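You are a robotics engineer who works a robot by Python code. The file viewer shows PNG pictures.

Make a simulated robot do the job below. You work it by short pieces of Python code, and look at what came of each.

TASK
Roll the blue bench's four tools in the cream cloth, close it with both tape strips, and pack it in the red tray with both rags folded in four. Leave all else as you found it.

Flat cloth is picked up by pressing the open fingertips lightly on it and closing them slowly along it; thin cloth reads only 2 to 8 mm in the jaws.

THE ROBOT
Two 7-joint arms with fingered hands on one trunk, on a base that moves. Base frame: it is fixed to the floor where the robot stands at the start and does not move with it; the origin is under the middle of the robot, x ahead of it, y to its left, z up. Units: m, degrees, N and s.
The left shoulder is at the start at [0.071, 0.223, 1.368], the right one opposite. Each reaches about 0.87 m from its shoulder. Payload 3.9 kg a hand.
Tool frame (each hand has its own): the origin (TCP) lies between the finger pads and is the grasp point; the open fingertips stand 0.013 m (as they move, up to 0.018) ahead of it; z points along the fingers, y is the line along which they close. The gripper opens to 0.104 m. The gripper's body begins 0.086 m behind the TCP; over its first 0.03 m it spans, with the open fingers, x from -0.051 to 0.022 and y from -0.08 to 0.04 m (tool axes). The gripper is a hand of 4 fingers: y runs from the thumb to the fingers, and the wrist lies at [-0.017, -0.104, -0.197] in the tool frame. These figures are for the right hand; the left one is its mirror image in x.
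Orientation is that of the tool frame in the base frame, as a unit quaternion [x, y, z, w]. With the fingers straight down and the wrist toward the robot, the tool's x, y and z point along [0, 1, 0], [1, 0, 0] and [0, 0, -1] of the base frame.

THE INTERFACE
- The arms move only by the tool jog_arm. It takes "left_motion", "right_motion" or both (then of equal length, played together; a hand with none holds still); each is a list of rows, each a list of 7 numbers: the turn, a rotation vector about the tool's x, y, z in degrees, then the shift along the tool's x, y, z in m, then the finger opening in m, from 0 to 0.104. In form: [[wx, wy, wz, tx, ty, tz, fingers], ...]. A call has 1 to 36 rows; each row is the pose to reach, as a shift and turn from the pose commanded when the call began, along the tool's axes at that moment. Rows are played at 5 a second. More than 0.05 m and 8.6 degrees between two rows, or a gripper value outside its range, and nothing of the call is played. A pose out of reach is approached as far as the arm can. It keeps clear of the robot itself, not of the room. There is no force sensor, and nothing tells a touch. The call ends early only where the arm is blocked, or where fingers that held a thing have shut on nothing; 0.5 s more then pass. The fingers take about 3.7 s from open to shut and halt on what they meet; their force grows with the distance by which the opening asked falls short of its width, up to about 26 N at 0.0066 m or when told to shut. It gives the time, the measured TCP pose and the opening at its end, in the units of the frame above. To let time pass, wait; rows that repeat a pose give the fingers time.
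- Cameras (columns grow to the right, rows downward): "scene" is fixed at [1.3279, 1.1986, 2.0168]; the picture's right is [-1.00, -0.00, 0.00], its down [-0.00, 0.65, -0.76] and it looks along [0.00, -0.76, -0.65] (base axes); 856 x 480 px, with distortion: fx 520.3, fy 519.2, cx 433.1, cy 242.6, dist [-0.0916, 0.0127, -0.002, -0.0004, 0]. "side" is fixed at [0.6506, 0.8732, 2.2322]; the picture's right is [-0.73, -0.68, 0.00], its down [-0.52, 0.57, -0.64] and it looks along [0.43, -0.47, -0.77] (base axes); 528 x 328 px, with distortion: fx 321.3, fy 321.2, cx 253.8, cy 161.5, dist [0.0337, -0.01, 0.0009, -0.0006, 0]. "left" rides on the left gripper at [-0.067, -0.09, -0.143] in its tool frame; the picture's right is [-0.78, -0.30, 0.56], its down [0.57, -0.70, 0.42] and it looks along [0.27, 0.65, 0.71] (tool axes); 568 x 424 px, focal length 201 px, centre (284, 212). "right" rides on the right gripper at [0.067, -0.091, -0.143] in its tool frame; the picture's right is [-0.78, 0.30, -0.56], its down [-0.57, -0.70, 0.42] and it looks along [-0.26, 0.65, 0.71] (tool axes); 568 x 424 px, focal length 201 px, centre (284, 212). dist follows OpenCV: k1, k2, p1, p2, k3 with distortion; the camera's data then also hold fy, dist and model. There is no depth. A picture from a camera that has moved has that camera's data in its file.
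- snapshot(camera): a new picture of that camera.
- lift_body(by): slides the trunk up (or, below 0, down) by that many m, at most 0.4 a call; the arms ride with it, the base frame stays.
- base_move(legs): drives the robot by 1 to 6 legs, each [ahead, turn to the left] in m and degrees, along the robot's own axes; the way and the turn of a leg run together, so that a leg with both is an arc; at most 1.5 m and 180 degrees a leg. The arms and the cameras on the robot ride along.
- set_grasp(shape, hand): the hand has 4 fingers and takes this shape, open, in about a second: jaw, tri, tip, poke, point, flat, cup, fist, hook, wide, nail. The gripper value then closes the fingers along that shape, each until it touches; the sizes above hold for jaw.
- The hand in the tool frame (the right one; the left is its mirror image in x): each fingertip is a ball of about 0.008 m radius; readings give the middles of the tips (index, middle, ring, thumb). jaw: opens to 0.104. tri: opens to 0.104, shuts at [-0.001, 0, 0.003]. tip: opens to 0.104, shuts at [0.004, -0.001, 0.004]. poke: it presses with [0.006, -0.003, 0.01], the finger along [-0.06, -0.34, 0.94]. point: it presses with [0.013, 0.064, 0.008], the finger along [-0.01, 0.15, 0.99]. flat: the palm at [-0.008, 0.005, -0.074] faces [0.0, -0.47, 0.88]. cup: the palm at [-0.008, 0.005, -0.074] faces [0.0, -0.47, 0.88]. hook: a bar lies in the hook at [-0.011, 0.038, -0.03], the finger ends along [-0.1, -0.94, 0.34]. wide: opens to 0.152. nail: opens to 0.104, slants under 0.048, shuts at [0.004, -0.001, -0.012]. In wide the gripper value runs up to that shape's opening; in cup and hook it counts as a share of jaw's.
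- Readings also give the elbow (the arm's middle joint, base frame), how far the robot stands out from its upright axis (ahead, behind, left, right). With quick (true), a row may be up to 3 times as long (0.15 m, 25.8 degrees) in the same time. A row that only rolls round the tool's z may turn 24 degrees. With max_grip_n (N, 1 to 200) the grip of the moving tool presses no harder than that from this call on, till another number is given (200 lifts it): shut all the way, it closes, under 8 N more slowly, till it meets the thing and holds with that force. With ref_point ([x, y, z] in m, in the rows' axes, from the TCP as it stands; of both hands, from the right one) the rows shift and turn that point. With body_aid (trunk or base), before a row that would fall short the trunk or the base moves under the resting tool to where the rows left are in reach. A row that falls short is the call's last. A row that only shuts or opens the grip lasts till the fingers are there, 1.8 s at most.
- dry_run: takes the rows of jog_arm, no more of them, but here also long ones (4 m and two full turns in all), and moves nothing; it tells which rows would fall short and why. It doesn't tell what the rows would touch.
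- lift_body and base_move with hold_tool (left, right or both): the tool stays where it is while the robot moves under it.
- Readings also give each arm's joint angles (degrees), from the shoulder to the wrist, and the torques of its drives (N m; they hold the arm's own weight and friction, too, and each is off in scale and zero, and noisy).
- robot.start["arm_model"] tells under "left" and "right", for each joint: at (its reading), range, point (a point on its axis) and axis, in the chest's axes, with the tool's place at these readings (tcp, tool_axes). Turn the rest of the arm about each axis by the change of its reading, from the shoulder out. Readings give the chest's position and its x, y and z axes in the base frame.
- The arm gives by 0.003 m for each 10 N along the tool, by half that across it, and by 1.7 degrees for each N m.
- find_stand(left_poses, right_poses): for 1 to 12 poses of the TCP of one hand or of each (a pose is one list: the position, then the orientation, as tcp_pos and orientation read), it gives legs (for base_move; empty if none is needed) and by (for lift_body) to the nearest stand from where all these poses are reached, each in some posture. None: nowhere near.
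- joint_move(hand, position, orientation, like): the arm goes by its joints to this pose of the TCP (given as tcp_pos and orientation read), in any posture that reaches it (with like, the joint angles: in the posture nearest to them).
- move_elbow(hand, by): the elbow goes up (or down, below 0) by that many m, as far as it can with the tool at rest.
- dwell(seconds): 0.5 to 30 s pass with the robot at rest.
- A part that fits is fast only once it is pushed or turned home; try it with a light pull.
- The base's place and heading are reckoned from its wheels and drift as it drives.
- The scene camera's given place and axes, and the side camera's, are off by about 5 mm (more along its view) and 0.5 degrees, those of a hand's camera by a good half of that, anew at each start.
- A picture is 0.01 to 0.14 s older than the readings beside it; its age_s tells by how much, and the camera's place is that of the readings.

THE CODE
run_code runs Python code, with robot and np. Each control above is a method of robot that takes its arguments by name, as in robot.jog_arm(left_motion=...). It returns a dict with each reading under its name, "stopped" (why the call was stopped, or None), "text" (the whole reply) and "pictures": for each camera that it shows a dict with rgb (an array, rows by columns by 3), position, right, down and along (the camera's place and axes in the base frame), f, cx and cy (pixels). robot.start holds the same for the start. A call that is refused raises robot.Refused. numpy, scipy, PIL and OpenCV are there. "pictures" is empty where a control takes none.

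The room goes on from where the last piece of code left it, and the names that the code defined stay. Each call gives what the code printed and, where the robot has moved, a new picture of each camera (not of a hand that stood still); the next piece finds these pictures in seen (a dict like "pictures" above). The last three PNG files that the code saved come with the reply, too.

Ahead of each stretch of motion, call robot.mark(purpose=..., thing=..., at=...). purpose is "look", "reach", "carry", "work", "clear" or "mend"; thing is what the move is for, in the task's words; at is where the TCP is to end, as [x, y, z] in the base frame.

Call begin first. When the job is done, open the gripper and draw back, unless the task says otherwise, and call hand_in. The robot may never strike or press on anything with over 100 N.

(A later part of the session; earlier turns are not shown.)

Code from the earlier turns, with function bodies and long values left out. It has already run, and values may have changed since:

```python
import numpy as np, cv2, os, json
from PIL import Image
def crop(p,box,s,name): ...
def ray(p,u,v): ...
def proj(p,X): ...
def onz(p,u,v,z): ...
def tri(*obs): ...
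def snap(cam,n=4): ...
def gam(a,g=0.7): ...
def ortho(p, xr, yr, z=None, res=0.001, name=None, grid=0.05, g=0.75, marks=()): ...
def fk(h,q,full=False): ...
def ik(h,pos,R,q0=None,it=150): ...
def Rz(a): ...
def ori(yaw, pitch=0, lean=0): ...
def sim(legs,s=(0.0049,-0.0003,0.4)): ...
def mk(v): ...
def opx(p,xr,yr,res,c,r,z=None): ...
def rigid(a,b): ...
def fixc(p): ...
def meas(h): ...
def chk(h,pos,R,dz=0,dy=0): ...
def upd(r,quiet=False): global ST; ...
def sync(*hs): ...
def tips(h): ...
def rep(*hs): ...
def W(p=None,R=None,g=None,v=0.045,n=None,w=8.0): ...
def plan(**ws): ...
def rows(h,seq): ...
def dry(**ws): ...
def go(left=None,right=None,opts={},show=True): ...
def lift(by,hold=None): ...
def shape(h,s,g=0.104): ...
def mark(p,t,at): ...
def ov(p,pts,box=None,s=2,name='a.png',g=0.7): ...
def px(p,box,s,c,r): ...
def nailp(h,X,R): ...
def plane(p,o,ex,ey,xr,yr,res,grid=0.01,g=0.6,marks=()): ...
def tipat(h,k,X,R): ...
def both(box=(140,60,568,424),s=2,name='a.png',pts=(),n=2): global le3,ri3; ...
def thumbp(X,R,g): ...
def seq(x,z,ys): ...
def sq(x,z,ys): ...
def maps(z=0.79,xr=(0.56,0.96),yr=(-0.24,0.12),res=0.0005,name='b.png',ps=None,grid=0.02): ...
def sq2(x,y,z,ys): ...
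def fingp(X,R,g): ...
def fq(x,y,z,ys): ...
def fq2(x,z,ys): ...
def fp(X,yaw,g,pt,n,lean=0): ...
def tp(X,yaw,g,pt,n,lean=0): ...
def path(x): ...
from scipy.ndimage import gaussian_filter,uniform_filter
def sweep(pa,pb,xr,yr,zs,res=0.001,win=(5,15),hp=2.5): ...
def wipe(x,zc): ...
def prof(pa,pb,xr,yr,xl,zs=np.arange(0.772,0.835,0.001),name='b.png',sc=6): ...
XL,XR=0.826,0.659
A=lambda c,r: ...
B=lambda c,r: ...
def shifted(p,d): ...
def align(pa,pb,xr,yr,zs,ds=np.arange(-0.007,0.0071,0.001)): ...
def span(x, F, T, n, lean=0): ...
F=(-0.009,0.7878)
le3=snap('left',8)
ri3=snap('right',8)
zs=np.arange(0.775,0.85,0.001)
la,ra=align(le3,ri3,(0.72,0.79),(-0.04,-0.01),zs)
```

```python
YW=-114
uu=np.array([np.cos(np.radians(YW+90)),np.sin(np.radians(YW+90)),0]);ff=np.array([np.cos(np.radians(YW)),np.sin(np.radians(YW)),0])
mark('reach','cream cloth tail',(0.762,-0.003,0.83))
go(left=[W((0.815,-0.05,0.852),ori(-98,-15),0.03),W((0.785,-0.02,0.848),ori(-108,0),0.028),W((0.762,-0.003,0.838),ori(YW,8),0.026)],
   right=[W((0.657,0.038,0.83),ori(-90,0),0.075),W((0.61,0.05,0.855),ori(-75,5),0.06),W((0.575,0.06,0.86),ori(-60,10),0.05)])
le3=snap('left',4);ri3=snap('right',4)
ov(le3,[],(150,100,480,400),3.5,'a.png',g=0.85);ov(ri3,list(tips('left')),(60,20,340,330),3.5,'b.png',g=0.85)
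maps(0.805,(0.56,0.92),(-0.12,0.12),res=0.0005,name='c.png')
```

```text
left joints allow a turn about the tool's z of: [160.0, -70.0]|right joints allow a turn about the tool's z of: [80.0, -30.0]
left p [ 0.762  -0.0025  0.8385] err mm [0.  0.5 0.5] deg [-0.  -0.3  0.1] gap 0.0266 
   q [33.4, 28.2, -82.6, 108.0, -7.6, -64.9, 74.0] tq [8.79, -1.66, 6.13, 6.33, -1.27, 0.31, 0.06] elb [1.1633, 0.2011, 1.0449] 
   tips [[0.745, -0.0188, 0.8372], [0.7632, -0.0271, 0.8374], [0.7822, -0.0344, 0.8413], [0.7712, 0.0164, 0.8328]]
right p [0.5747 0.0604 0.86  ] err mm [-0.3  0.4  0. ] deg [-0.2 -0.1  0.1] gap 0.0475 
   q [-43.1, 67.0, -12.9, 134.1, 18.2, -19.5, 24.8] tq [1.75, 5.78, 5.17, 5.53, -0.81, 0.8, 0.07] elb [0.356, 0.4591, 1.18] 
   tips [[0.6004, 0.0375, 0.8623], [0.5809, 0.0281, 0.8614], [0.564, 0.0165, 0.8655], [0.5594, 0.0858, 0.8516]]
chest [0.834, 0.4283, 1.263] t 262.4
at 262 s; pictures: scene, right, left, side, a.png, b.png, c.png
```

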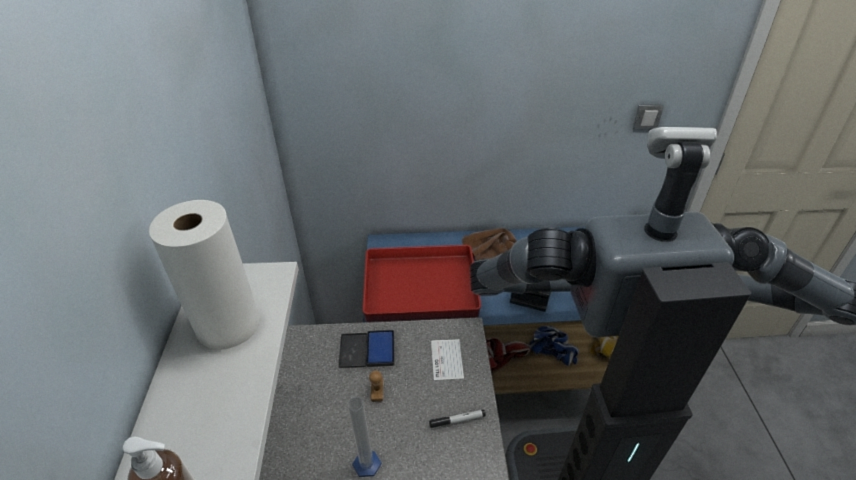

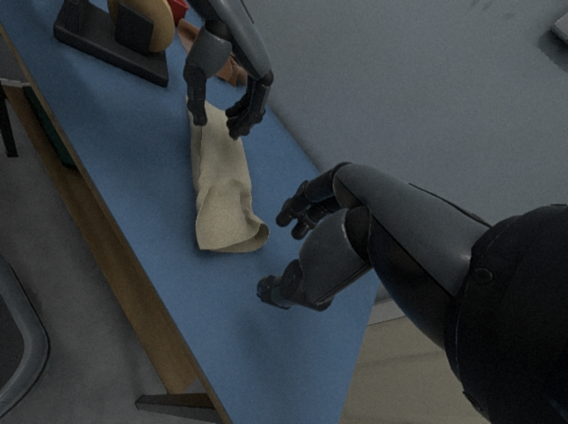

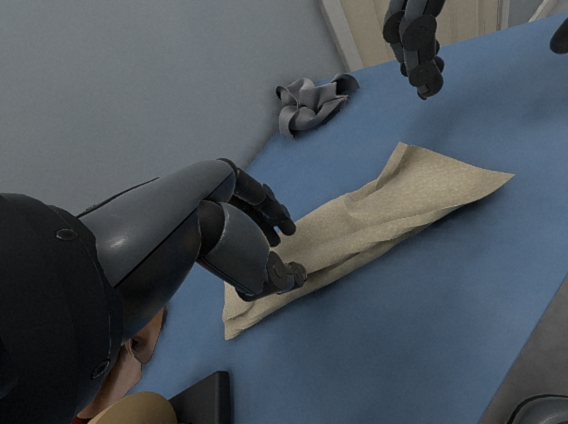

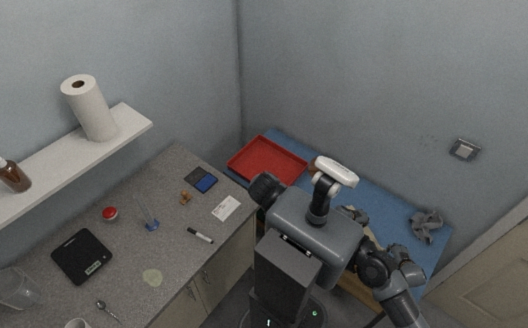

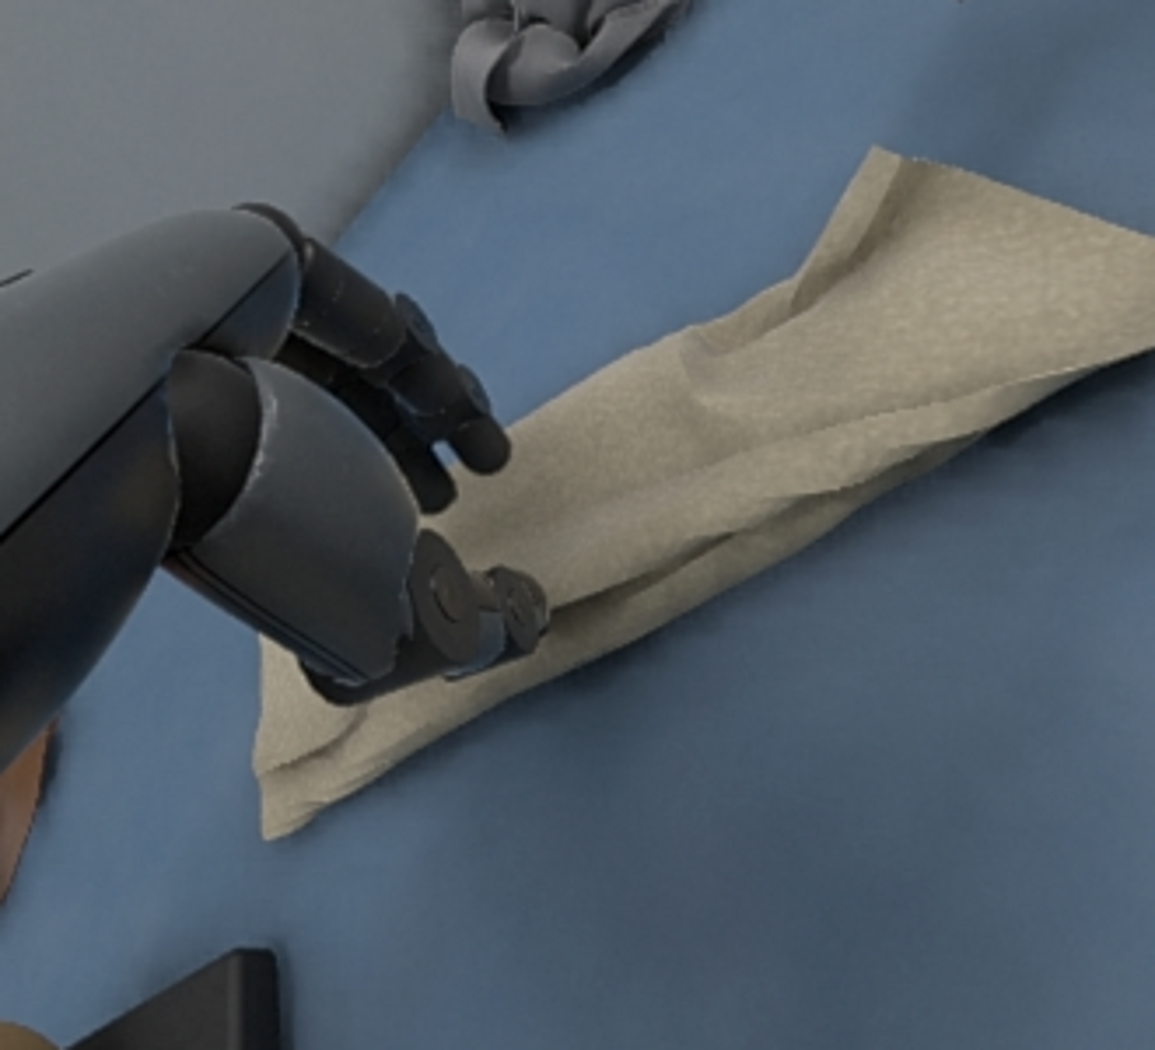

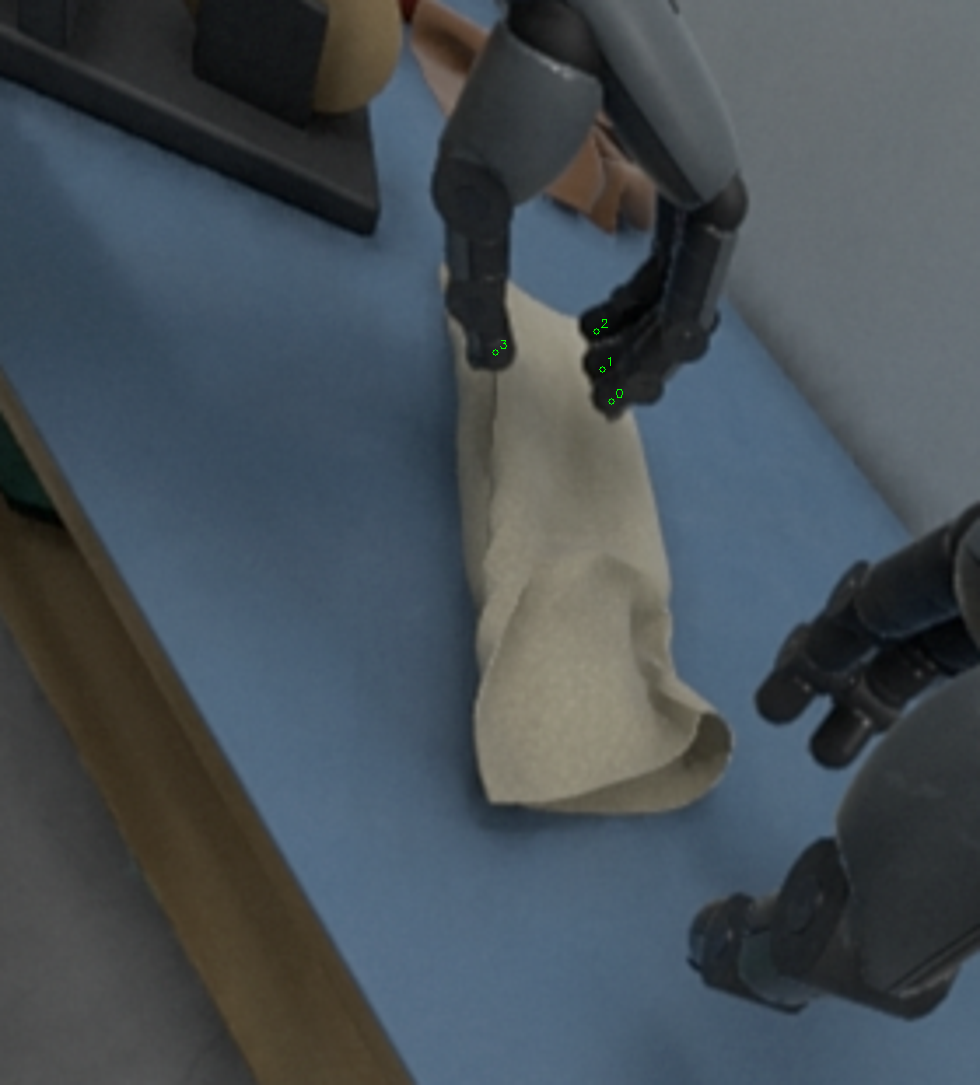

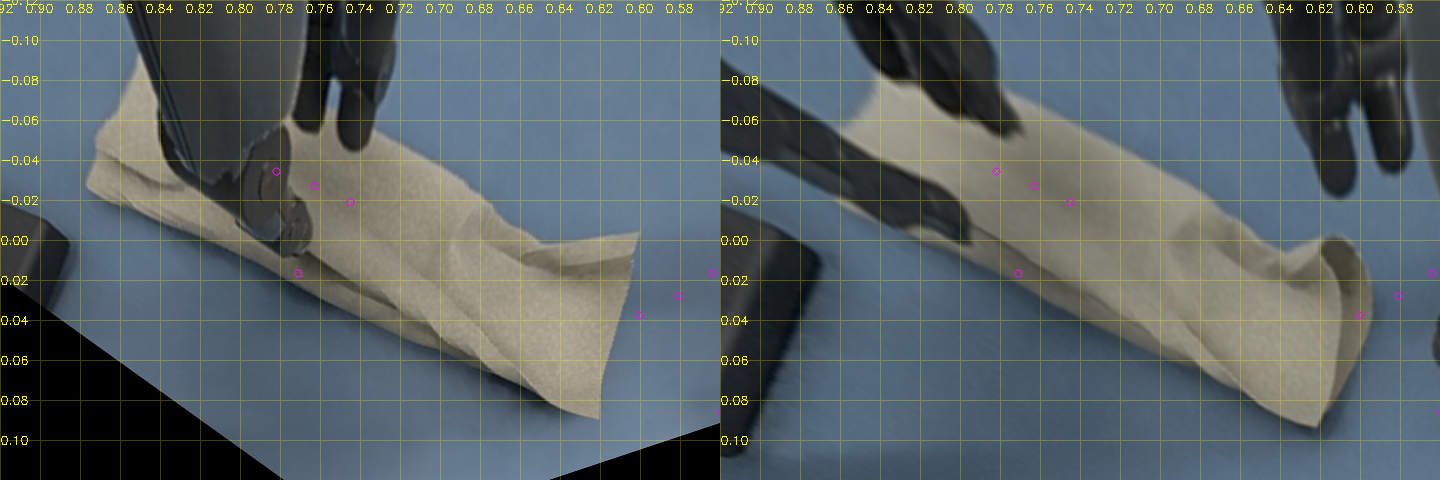

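```python
P0=np.array([0.762,-0.003,0])-0.004*ff
Z=lambda z:np.array([0,0,z])
go(left=[W(P0+Z(0.8095),ori(YW,4),0.026,n=4),W(P0+0.001*ff+Z(0.8095),ori(YW,4),0.012,n=5),W(P0+0.002*ff+Z(0.8105),ori(YW,4),0.0,n=5)],opts=dict(max_grip_n=22))
le3=snap('left',2);ri3=snap('right',2)
Image.fromarray(np.hstack([ov(le3,[],(190,130,450,370),3,None,g=0.85),ov(ri3,[],(130,60,310,300),3,None,g=0.85)])).save('a.png')
```

```text
left joints allow a turn about the tool's z of: [170.0, -70.0]
left p [ 0.7628 -0.0008  0.8104] err mm [-0.   0.4 -0.1] deg [-0.1 -0.   0.1] gap 0.0043 
   q [33.8, 26.8, -83.5, 104.0, -3.9, -63.3, 73.5] tq [9.43, -2.14, 6.31, 6.05, -1.21, 0.29, 0.04] elb [1.1561, 0.198, 1.0429] 
   tips [[0.7523, -0.0065, 0.8083], [0.7689, -0.0137, 0.8081], [0.7885, -0.0176, 0.8107], [0.7636, 0.0003, 0.81]]
chest [0.8338, 0.4282, 1.2624] t 266.6
at 267 s; pictures: scene, left, side, a.png
```

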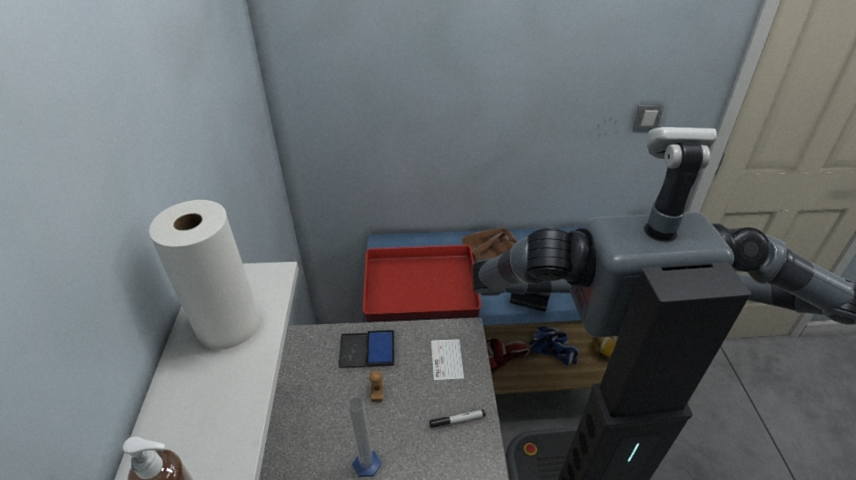

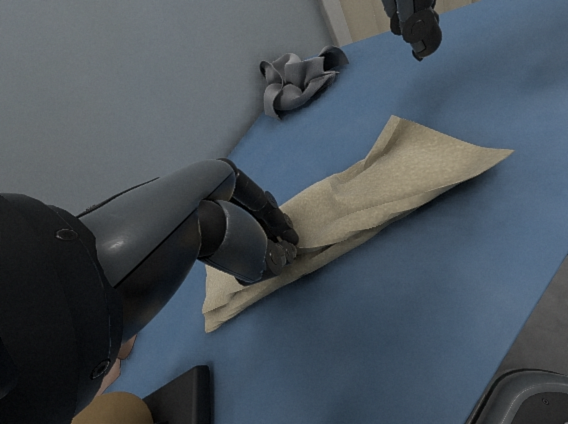

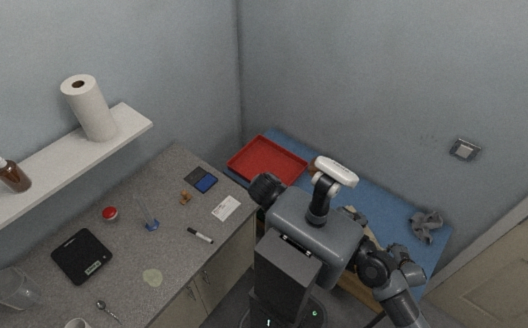

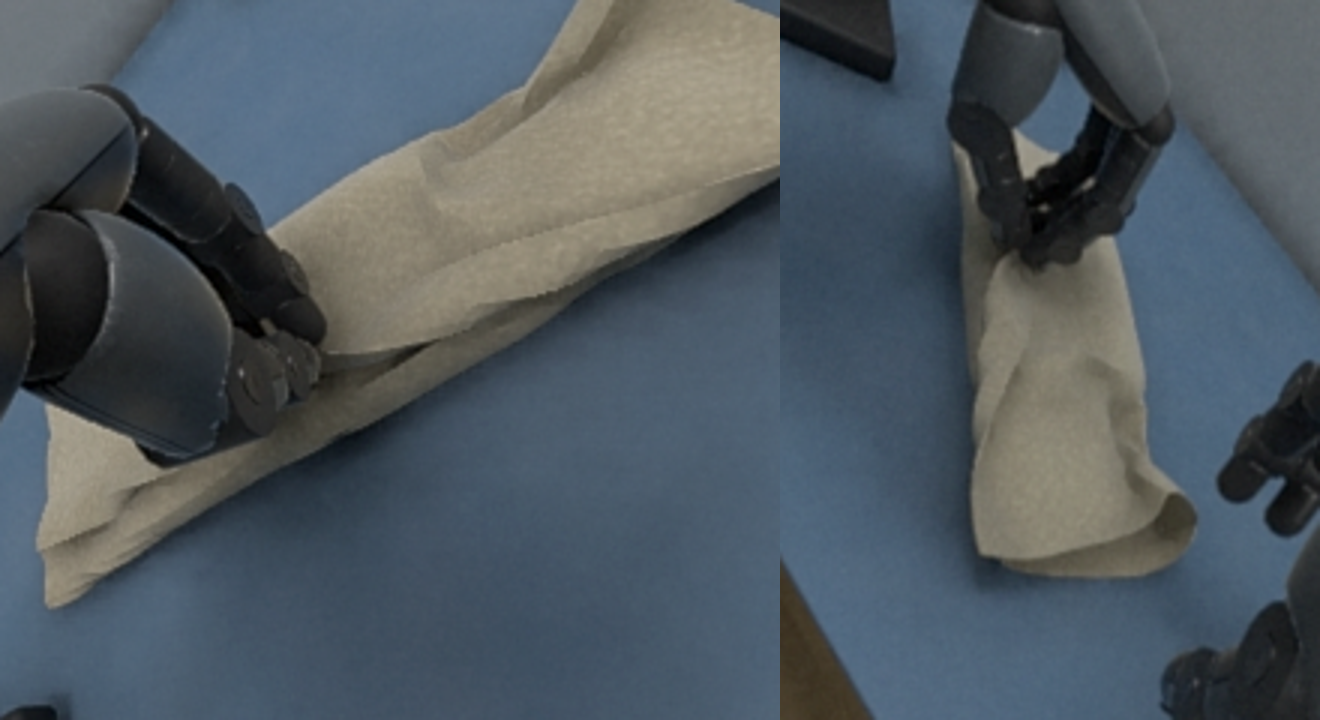

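```python
mark('work','cream cloth tail',P0-0.045*ff+Z(0.822))
go(left=[W(P0-0.003*ff+Z(0.826),ori(YW,10),0.0,n=2),W(P0-0.045*ff+Z(0.824),ori(YW,20),0.0,n=5)])
le3=snap('left',2);ri3=snap('right',2)
Image.fromarray(np.hstack([ov(le3,[],(180,90,530,360),2.67,None,g=0.85)[:720],ov(ri3,[],(110,50,310,290),3,None,g=0.85)])).save('a.png')
maps(0.80,(0.56,0.92),(-0.12,0.12),res=0.0005,name='c.png')
```

```text
left joints allow a turn about the tool's z of: [180.0, -90.0]
left p [0.7824 0.042  0.8238] err mm [ 0.5  0.2 -0.2] deg [-0.1 -0.2  0. ] gap 0.004 
   q [23.6, 34.4, -87.8, 109.3, -35.3, -59.0, 87.2] tq [6.66, -0.76, 5.19, 6.57, -1.07, 0.19, 0.03] elb [1.197, 0.2531, 1.0331] 
   tips [[0.7718, 0.0361, 0.8243], [0.7884, 0.0289, 0.8241], [0.8082, 0.0254, 0.8255], [0.7832, 0.043, 0.823]]
chest [0.8338, 0.4287, 1.2631] t 268.4
at 268 s; pictures: scene, left, side, a.png, c.png
```

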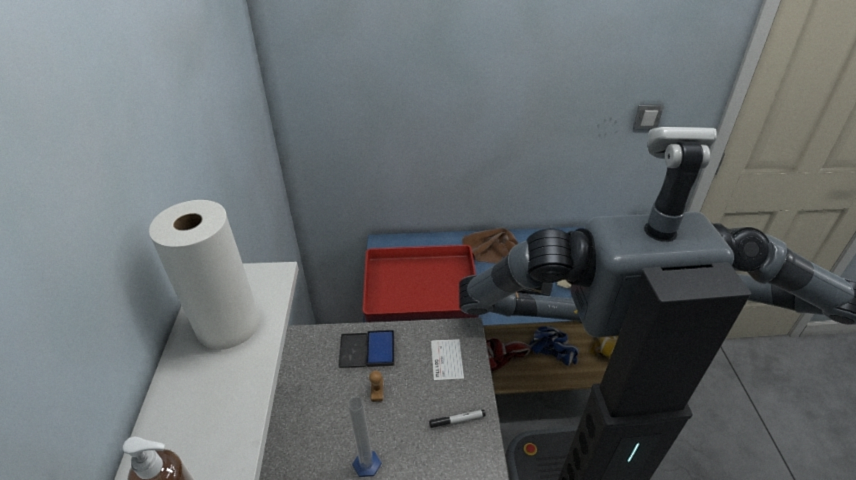

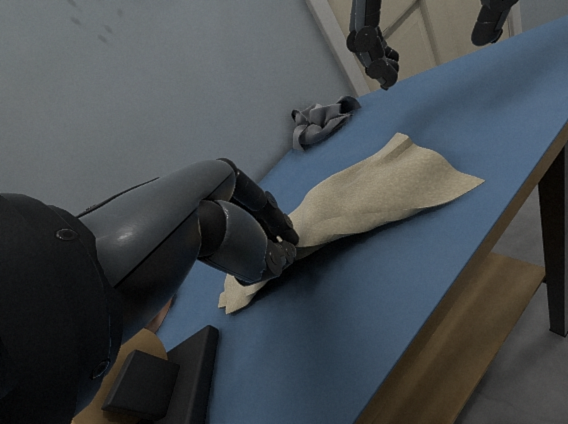

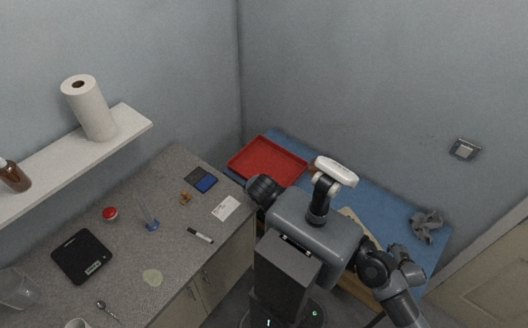

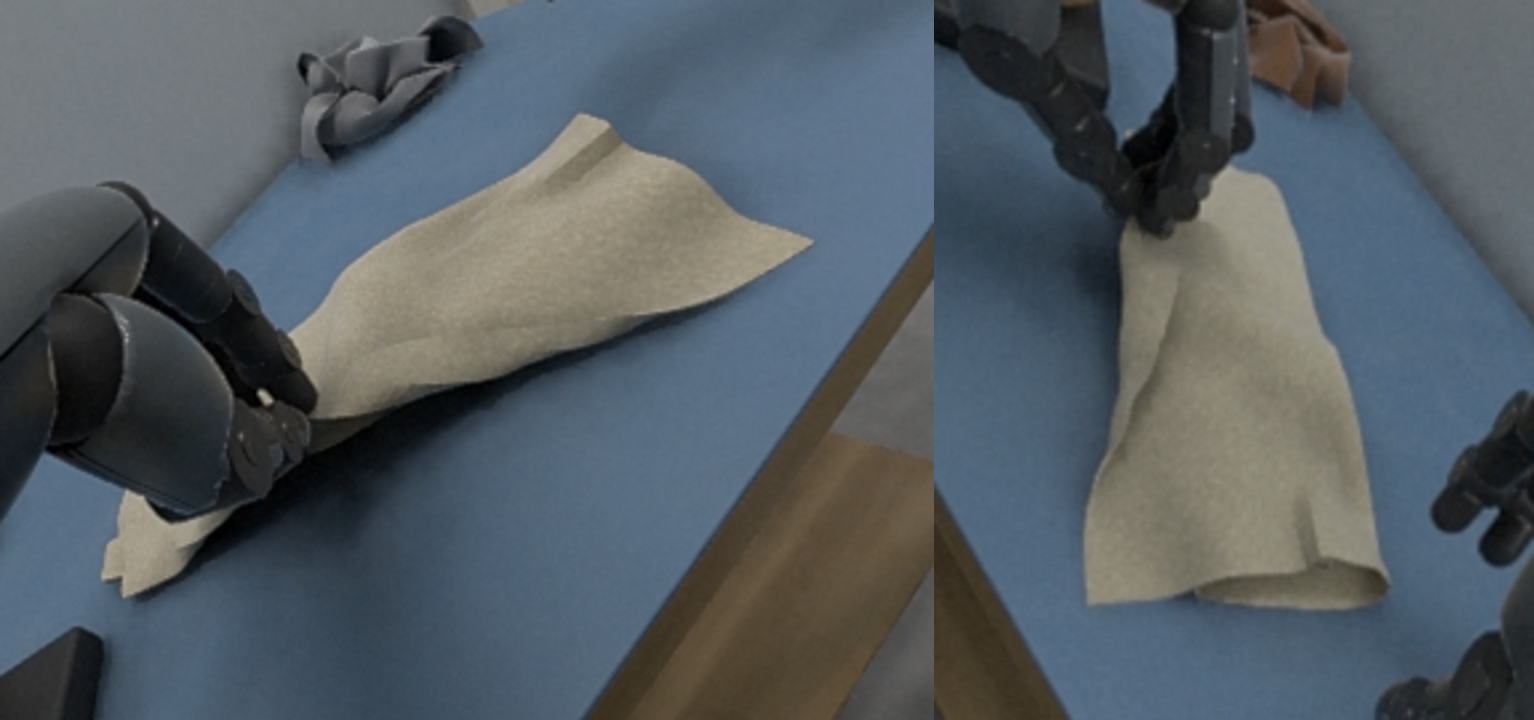

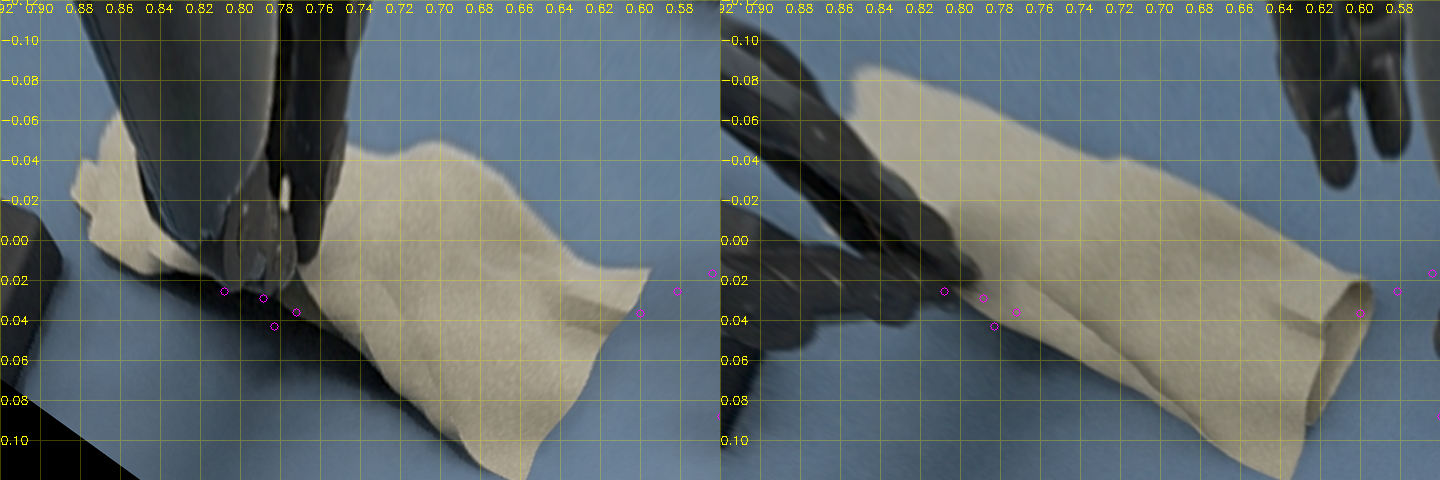

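```python
go(left=[W(P0-0.058*ff+Z(0.817),ori(YW,24),0.0,n=2),W(P0-0.068*ff+Z(0.803),ori(YW,28),0.0,n=3)])
le3=snap('left',2);ri3=snap('right',2)
Image.fromarray(np.hstack([ov(le3,[],(180,90,530,360),2.67,None,g=0.85)[:720],ov(ri3,[],(110,50,310,290),3,None,g=0.85)])).save('a.png')
maps(0.795,(0.56,0.92),(-0.12,0.14),res=0.0005,name='c.png')
```

```text
left joints allow a turn about the tool's z of: [190.0, -100.0]
left p [0.791  0.0621 0.8042] err mm [-0.3 -0.7  1.2] deg [-0.1 -0.1 -0.1] gap 0.004 
   q [19.5, 36.1, -90.3, 103.9, -54.0, -56.1, 100.5] tq [6.05, -0.25, 4.3, 7.22, -0.91, -0.11, 0.03] elb [1.206, 0.2758, 1.0281] 
   tips [[0.7817, 0.0576, 0.805], [0.797, 0.0491, 0.8058], [0.8168, 0.0456, 0.8065], [0.7917, 0.063, 0.8033]]
chest [0.8339, 0.4283, 1.2623] t 270.6
at 271 s; pictures: scene, left, side, a.png, c.png
```

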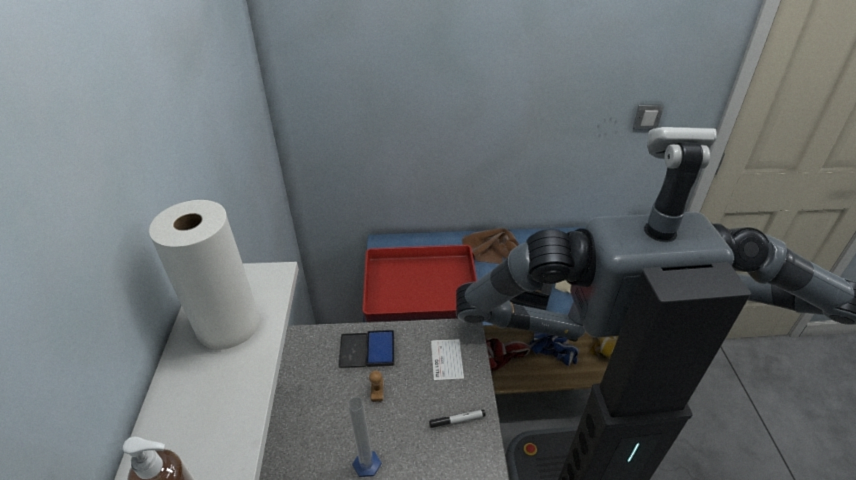

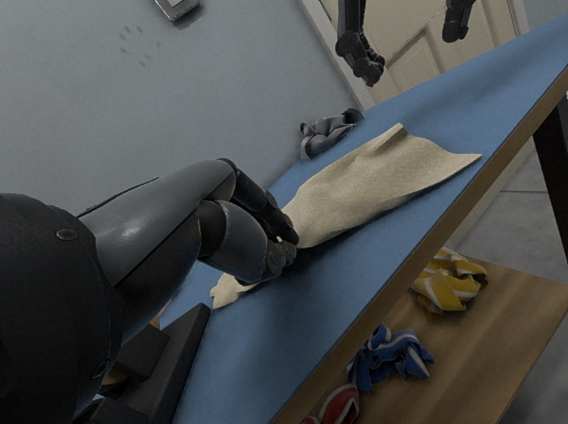

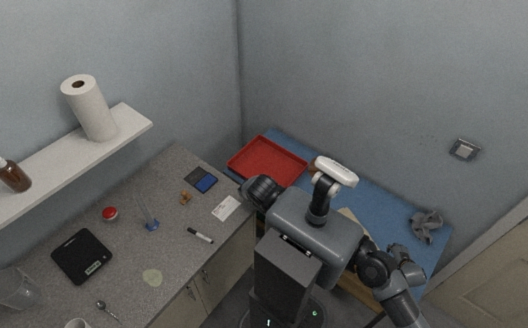

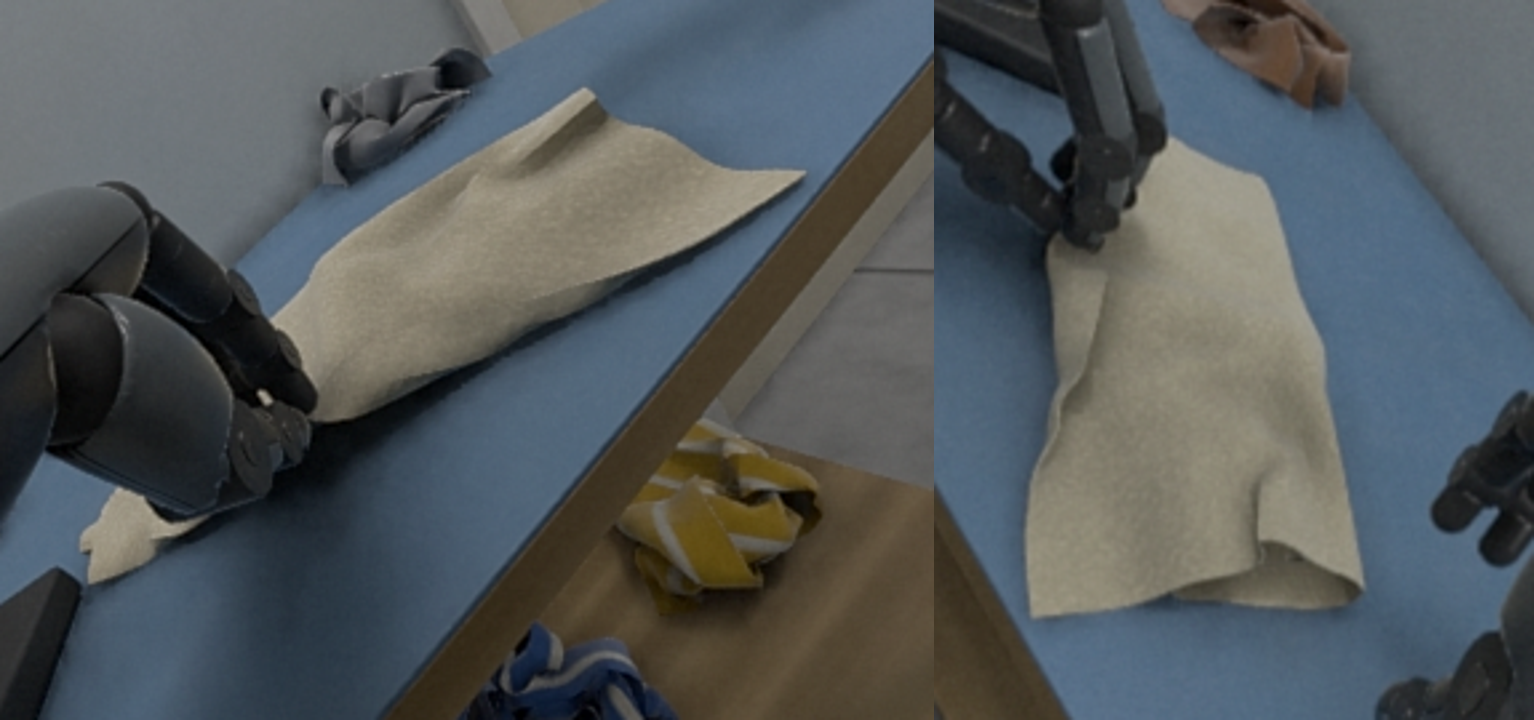

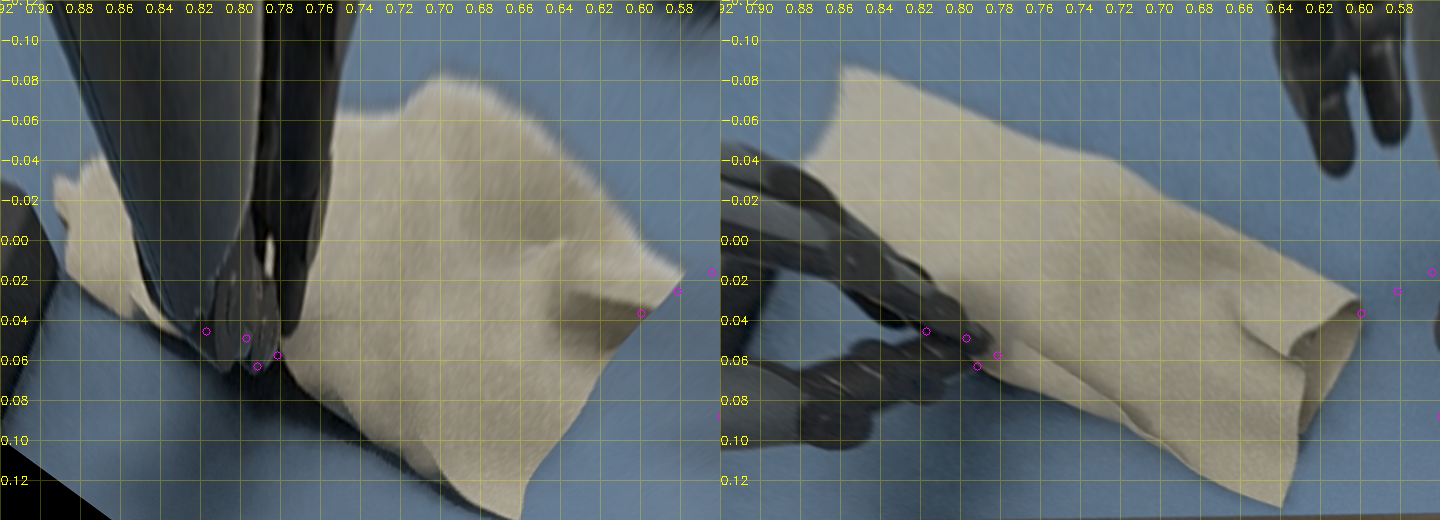

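```python
CC=np.array([0.755,0.004,0]);SL=CC+0.083*uu;SR=CC-0.083*uu
mark('reach','cream cloth roll',CC+Z(0.84))
go(left=[W(P0-0.072*ff+Z(0.802),ori(YW,28),0.022,n=4),W(P0-0.075*ff+Z(0.83),ori(YW,20),0.035,n=2),W(SL-0.03*ff+Z(0.85),ori(YW,10),0.05,n=3),W(SL-0.012*ff+Z(0.838),ori(YW,8),0.055,n=2)],
   right=[W(n=4),W(n=2),W(SR-0.04*uu-0.012*ff+Z(0.855),ori(-100,8),0.055,n=3),W(SR-0.012*ff+Z(0.84),ori(YW,8),0.055,n=2)])
both((160,60,568,424),2,'a.png',n=6)
def rmap(ps,C,u,f,z,ur=(-0.18,0.18),fr=(-0.12,0.08),res=0.0005,name='b.png',grid=0.02,g=0.8,marks=None):
    us=np.arange(ur[1],ur[0],-res);fs=np.arange(fr[1],fr[0],-res);U,F=np.meshgrid(us,fs);out=[]
    X=np.array([C[0],C[1],z])+U[...,None]*u+F[...,None]*f
    for p in ps:
        uv=proj(p,X).astype(np.float32);im=cv2.remap(gam(p['rgb'],g),uv[...,0],uv[...,1],cv2.INTER_CUBIC).copy();o=im.copy()
        gu=np.arange(np.ceil(ur[0]/grid)*grid,ur[1],grid);gf=np.arange(np.ceil(fr[0]/grid)*grid,fr[1],grid)
        for a in gu: c=int(round((ur[1]-a)/res));cv2.line(o,(c,0),(c,o.shape[0]),(255,255,0),1)
        for a in gf: c=int(round((fr[1]-a)/res));cv2.line(o,(0,c),(o.shape[1],c),(255,255,0),1)
        im=cv2.addWeighted(o,0.22,im,0.78,0)
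        for a in gu: cv2.putText(im,'%d'%round(a*100),(int((ur[1]-a)/res)-6,12),0,0.4,(255,255,0),1)
        for a in gf: cv2.putText(im,'%d'%round(a*100),(0,int((fr[1]-a)/res)+4),0,0.4,(255,255,0),1)
        for m in (list(tips('left'))+list(tips('right')) if marks is None else marks):
            d=np.array(m)-C;cv2.circle(im,(int((ur[1]-d@u)/res),int((fr[1]-d@f)/res)),4,(255,0,255),1)
        out.append(im)
    Image.fromarray(np.hstack(out)).save(name)
rmap((le3,ri3),CC,uu,ff,0.795)
```

```text
left joints allow a turn about the tool's z of: [200.0, -30.0]|right joints allow a turn about the tool's z of: [20.0, -300.0]
left p [ 0.8347 -0.0183  0.8398] err mm [-1.   0.5  1.8] deg [ 0.  -0.1 -0.1] gap 0.0544 
   q [33.7, 42.2, -81.8, 114.4, -5.6, -57.3, 74.9] tq [8.97, 1.46, 6.69, 5.89, -1.27, 0.29, 0.06] elb [1.225, 0.2099, 1.079] 
   tips [[0.8119, -0.0463, 0.8407], [0.8298, -0.0553, 0.8408], [0.8506, -0.063, 0.844], [0.8498, 0.0137, 0.8321]]
right p [0.6847 0.0499 0.8403] err mm [0.6 1.2 0.3] deg [-0.2  0.2 -0.2] gap 0.054 
   q [-33.5, 8.2, -37.2, 122.1, -49.6, -65.1, 62.2] tq [0.78, -1.09, -0.98, 8.21, -1.18, 0.46, -0.02] elb [0.595, 0.4939, 1.0098] 
   tips [[0.6793, 0.0138, 0.8418], [0.6595, 0.022, 0.8415], [0.6402, 0.0318, 0.8448], [0.699, 0.0824, 0.8316]]
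chest [0.834, 0.4289, 1.2631] t 274.1
at 274 s; pictures: scene, right, left, side, a.png, b.png
```

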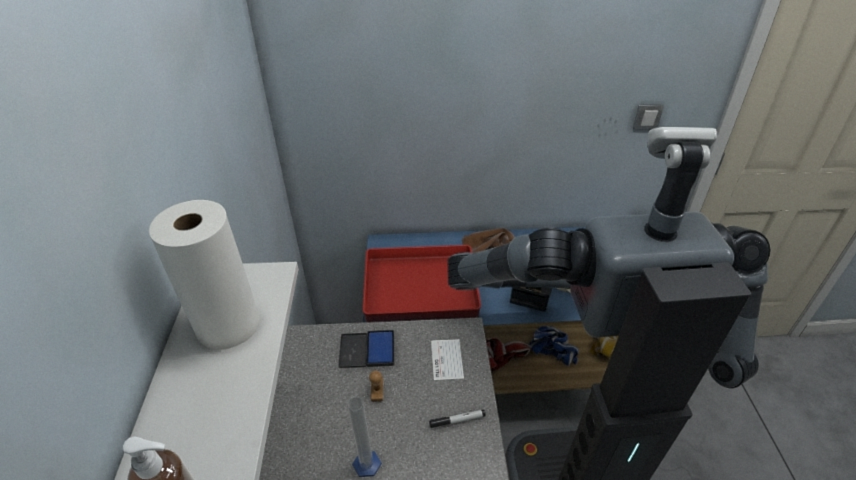

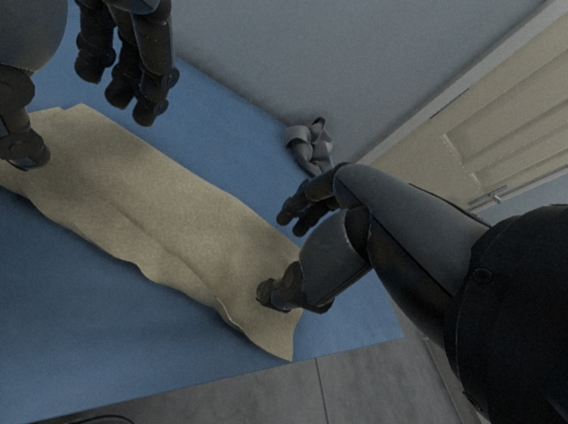

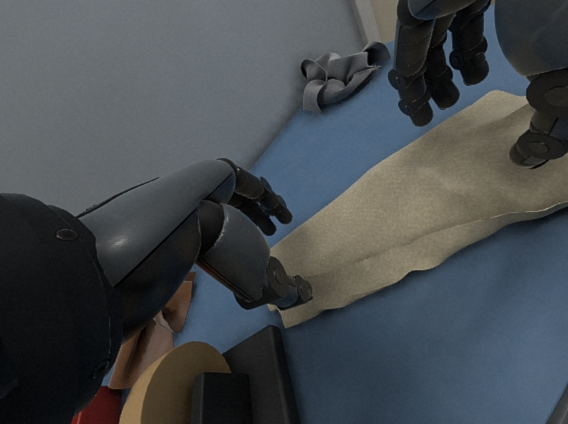

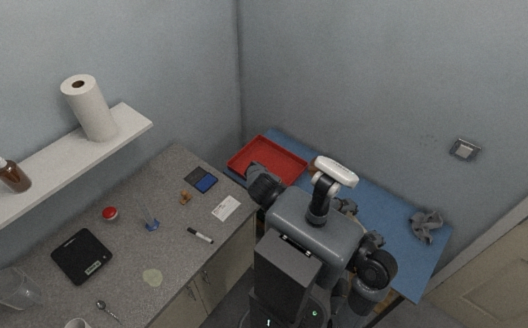

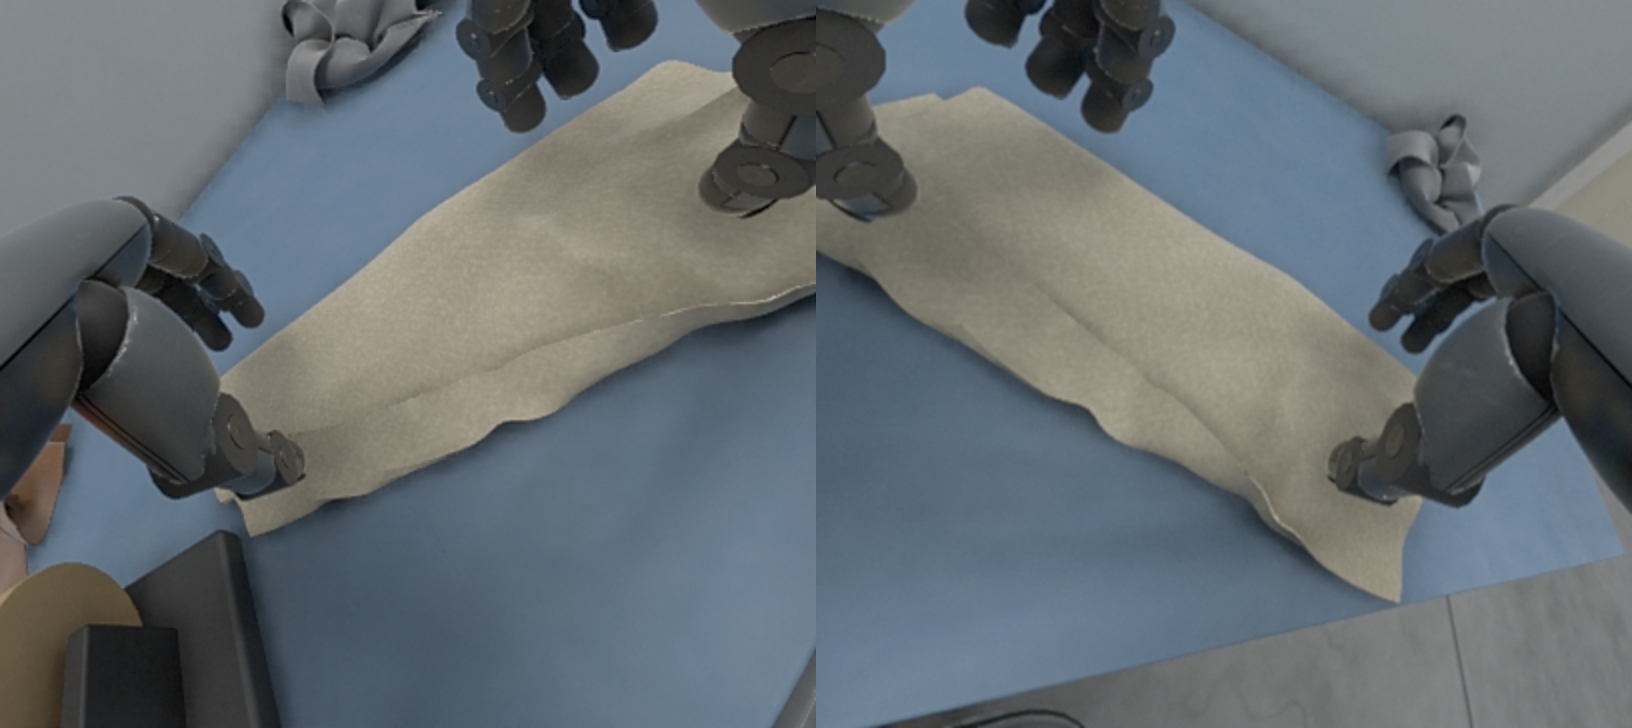

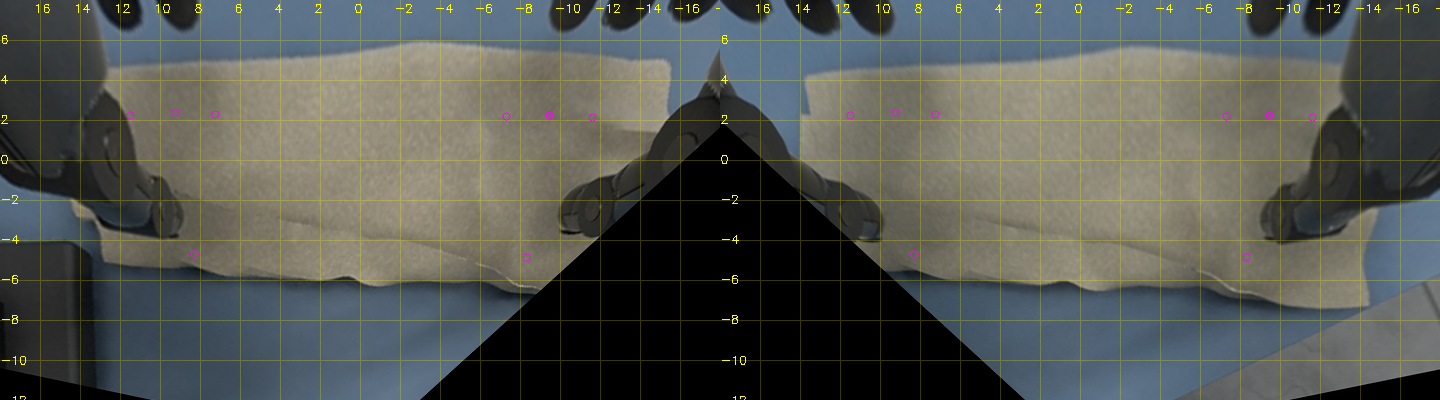

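```python
def rsweep(pa,pb,C,u,f,ur,fr,zs,res=0.001,win=(5,15),hp=2.5):
    us=np.arange(ur[1],ur[0],-res);fs=np.arange(fr[1],fr[0],-res);U,F=np.meshgrid(us,fs);Cc=[]
    G=[p['rgb'].astype(np.float32).mean(2) for p in(pa,pb)]
    for z in zs:
        X=np.array([C[0],C[1],z])+U[...,None]*u+F[...,None]*f;I=[]
        for p,g in zip((pa,pb),G):
            uv=proj(p,X).astype(np.float32);im=np.log(cv2.remap(g,uv[...,0],uv[...,1],cv2.INTER_CUBIC).clip(1));I.append(np.clip(im-gaussian_filter(im,hp),-0.03,0.03))
        a,b=I;h=lambda m:gaussian_filter(m,(win[0]/2,win[1]/2));Cc.append(h(a*b)/np.sqrt(h(a*a)*h(b*b)+1e-12))
    return us,fs,np.array(Cc)
def rprof(pa,pb,C,u,f,ul,fr=(-0.08,0.07),zs=np.arange(0.774,0.84,0.001),name='a.png',sc=6,ar=((-0.04,0.04),(-0.02,0.02))):
    ds=np.arange(-0.007,0.0071,0.001);b=[rsweep(shifted(pa,f*d/2),shifted(pb,-f*d/2),C,u,f,ar[0],ar[1],zs[::2],win=(7,13))[2].max(0).mean() for d in ds]
    d=ds[int(np.argmax(b))];print('df',round(d,4),np.round(b,2))
    us,fs,K=rsweep(shifted(pa,f*d/2),shifted(pb,-f*d/2),C,u,f,(min(ul)-0.02,max(ul)+0.02),fr,zs);out=[]
    for x in ul:
        i=np.argmin(abs(us-x));m=(np.clip(K[::-1,:,i],0,1)**1.5*255).astype(np.uint8)
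        m=cv2.cvtColor(cv2.resize(m,None,fx=sc,fy=sc/2,interpolation=cv2.INTER_LINEAR),cv2.COLOR_GRAY2RGB)
        for z in np.arange(0.78,zs[-1],0.01):
            r=int((zs[-1]-z+0.0005)*1000*sc/2);cv2.line(m,(0,r),(m.shape[1],r),(90,90,0),1);cv2.putText(m,'%.2f'%z,(0,r),0,0.35,(255,255,0),1)
        for y in np.arange(np.ceil(fr[0]/0.02)*0.02,fr[1],0.02):
            c=int((fr[1]-y+0.0005)*1000*sc);cv2.line(m,(c,0),(c,m.shape[0]),(90,90,0),1);cv2.putText(m,'%.2f'%y,(c,m.shape[0]-3),0,0.35,(255,255,0),1)
        cv2.putText(m,'u=%.3f'%x,(40,12),0,0.45,(255,0,0),1);out.append(m)
    Image.fromarray(np.vstack(out)).save(name)
le3=snap('left',10);ri3=snap('right',10)
rprof(le3,ri3,CC,uu,ff,(0.07,0.035,0,-0.035,-0.07))
```

```text
df -0.002 [0.22 0.19 0.2  0.34 0.73 0.84 0.41 0.24 0.23 0.2  0.21 0.21 0.2  0.21 0.2 ]
at 274 s; pictures: a.png
```

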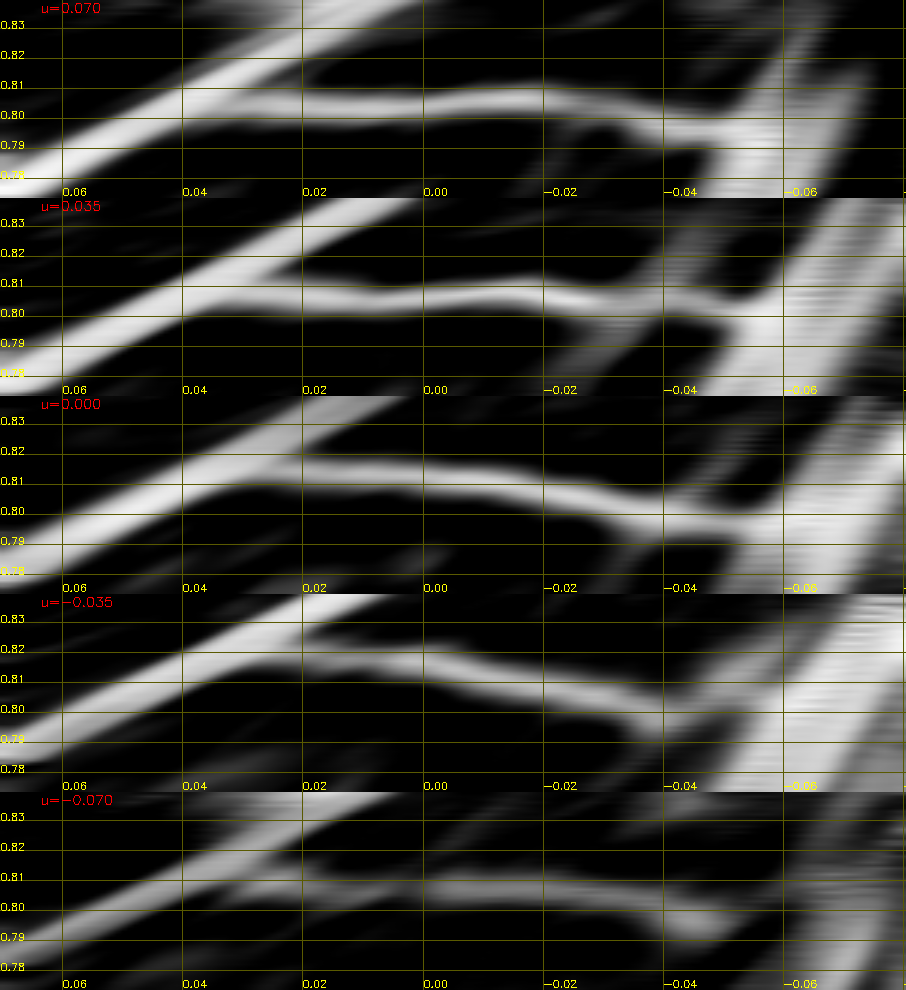

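```python
Q=lambda u,f,z:CC+u*uu+f*ff+Z(z)
Lw=[tp(Q(0.0,-0.045,0.84),YW,0.075,16,2),tp(Q(-0.078,-0.046,0.825),YW,0.08,19,3),tp(Q(-0.078,-0.05,0.80),YW,0.08,19,2),
    tp(Q(-0.03,-0.054,0.799),YW,0.08,19,4),tp(Q(0.04,-0.053,0.798),YW,0.08,18,6),tp(Q(0.105,-0.049,0.796),YW,0.08,15,6)]
Rw=[W(Q(-0.175,-0.012,0.85),ori(-105,8),0.055),W(Q(-0.255,0.0,0.86),ori(-95,8)),W(),W(Q(-0.215,0.0,0.855),ori(-100,8)),W(Q(-0.15,-0.005,0.85),ori(-108,8)),W(Q(-0.085,-0.006,0.842),ori(YW,8))]
dry(left=Lw,right=Rw)
```

```text
dry 24 rows: every row is in reach
left fingertips at the last pose, as now bent (base frame): [[0.829, -0.063, 0.817], [0.848, -0.072, 0.817], [0.869, -0.08, 0.821], [0.867, -0.005, 0.8]]
right fingertips at the last pose, as now bent (base frame): [[0.675, 0.008, 0.843], [0.656, 0.017, 0.843], [0.636, 0.026, 0.846], [0.694, 0.076, 0.834]]
at 274 s; pictures: scene, side
```

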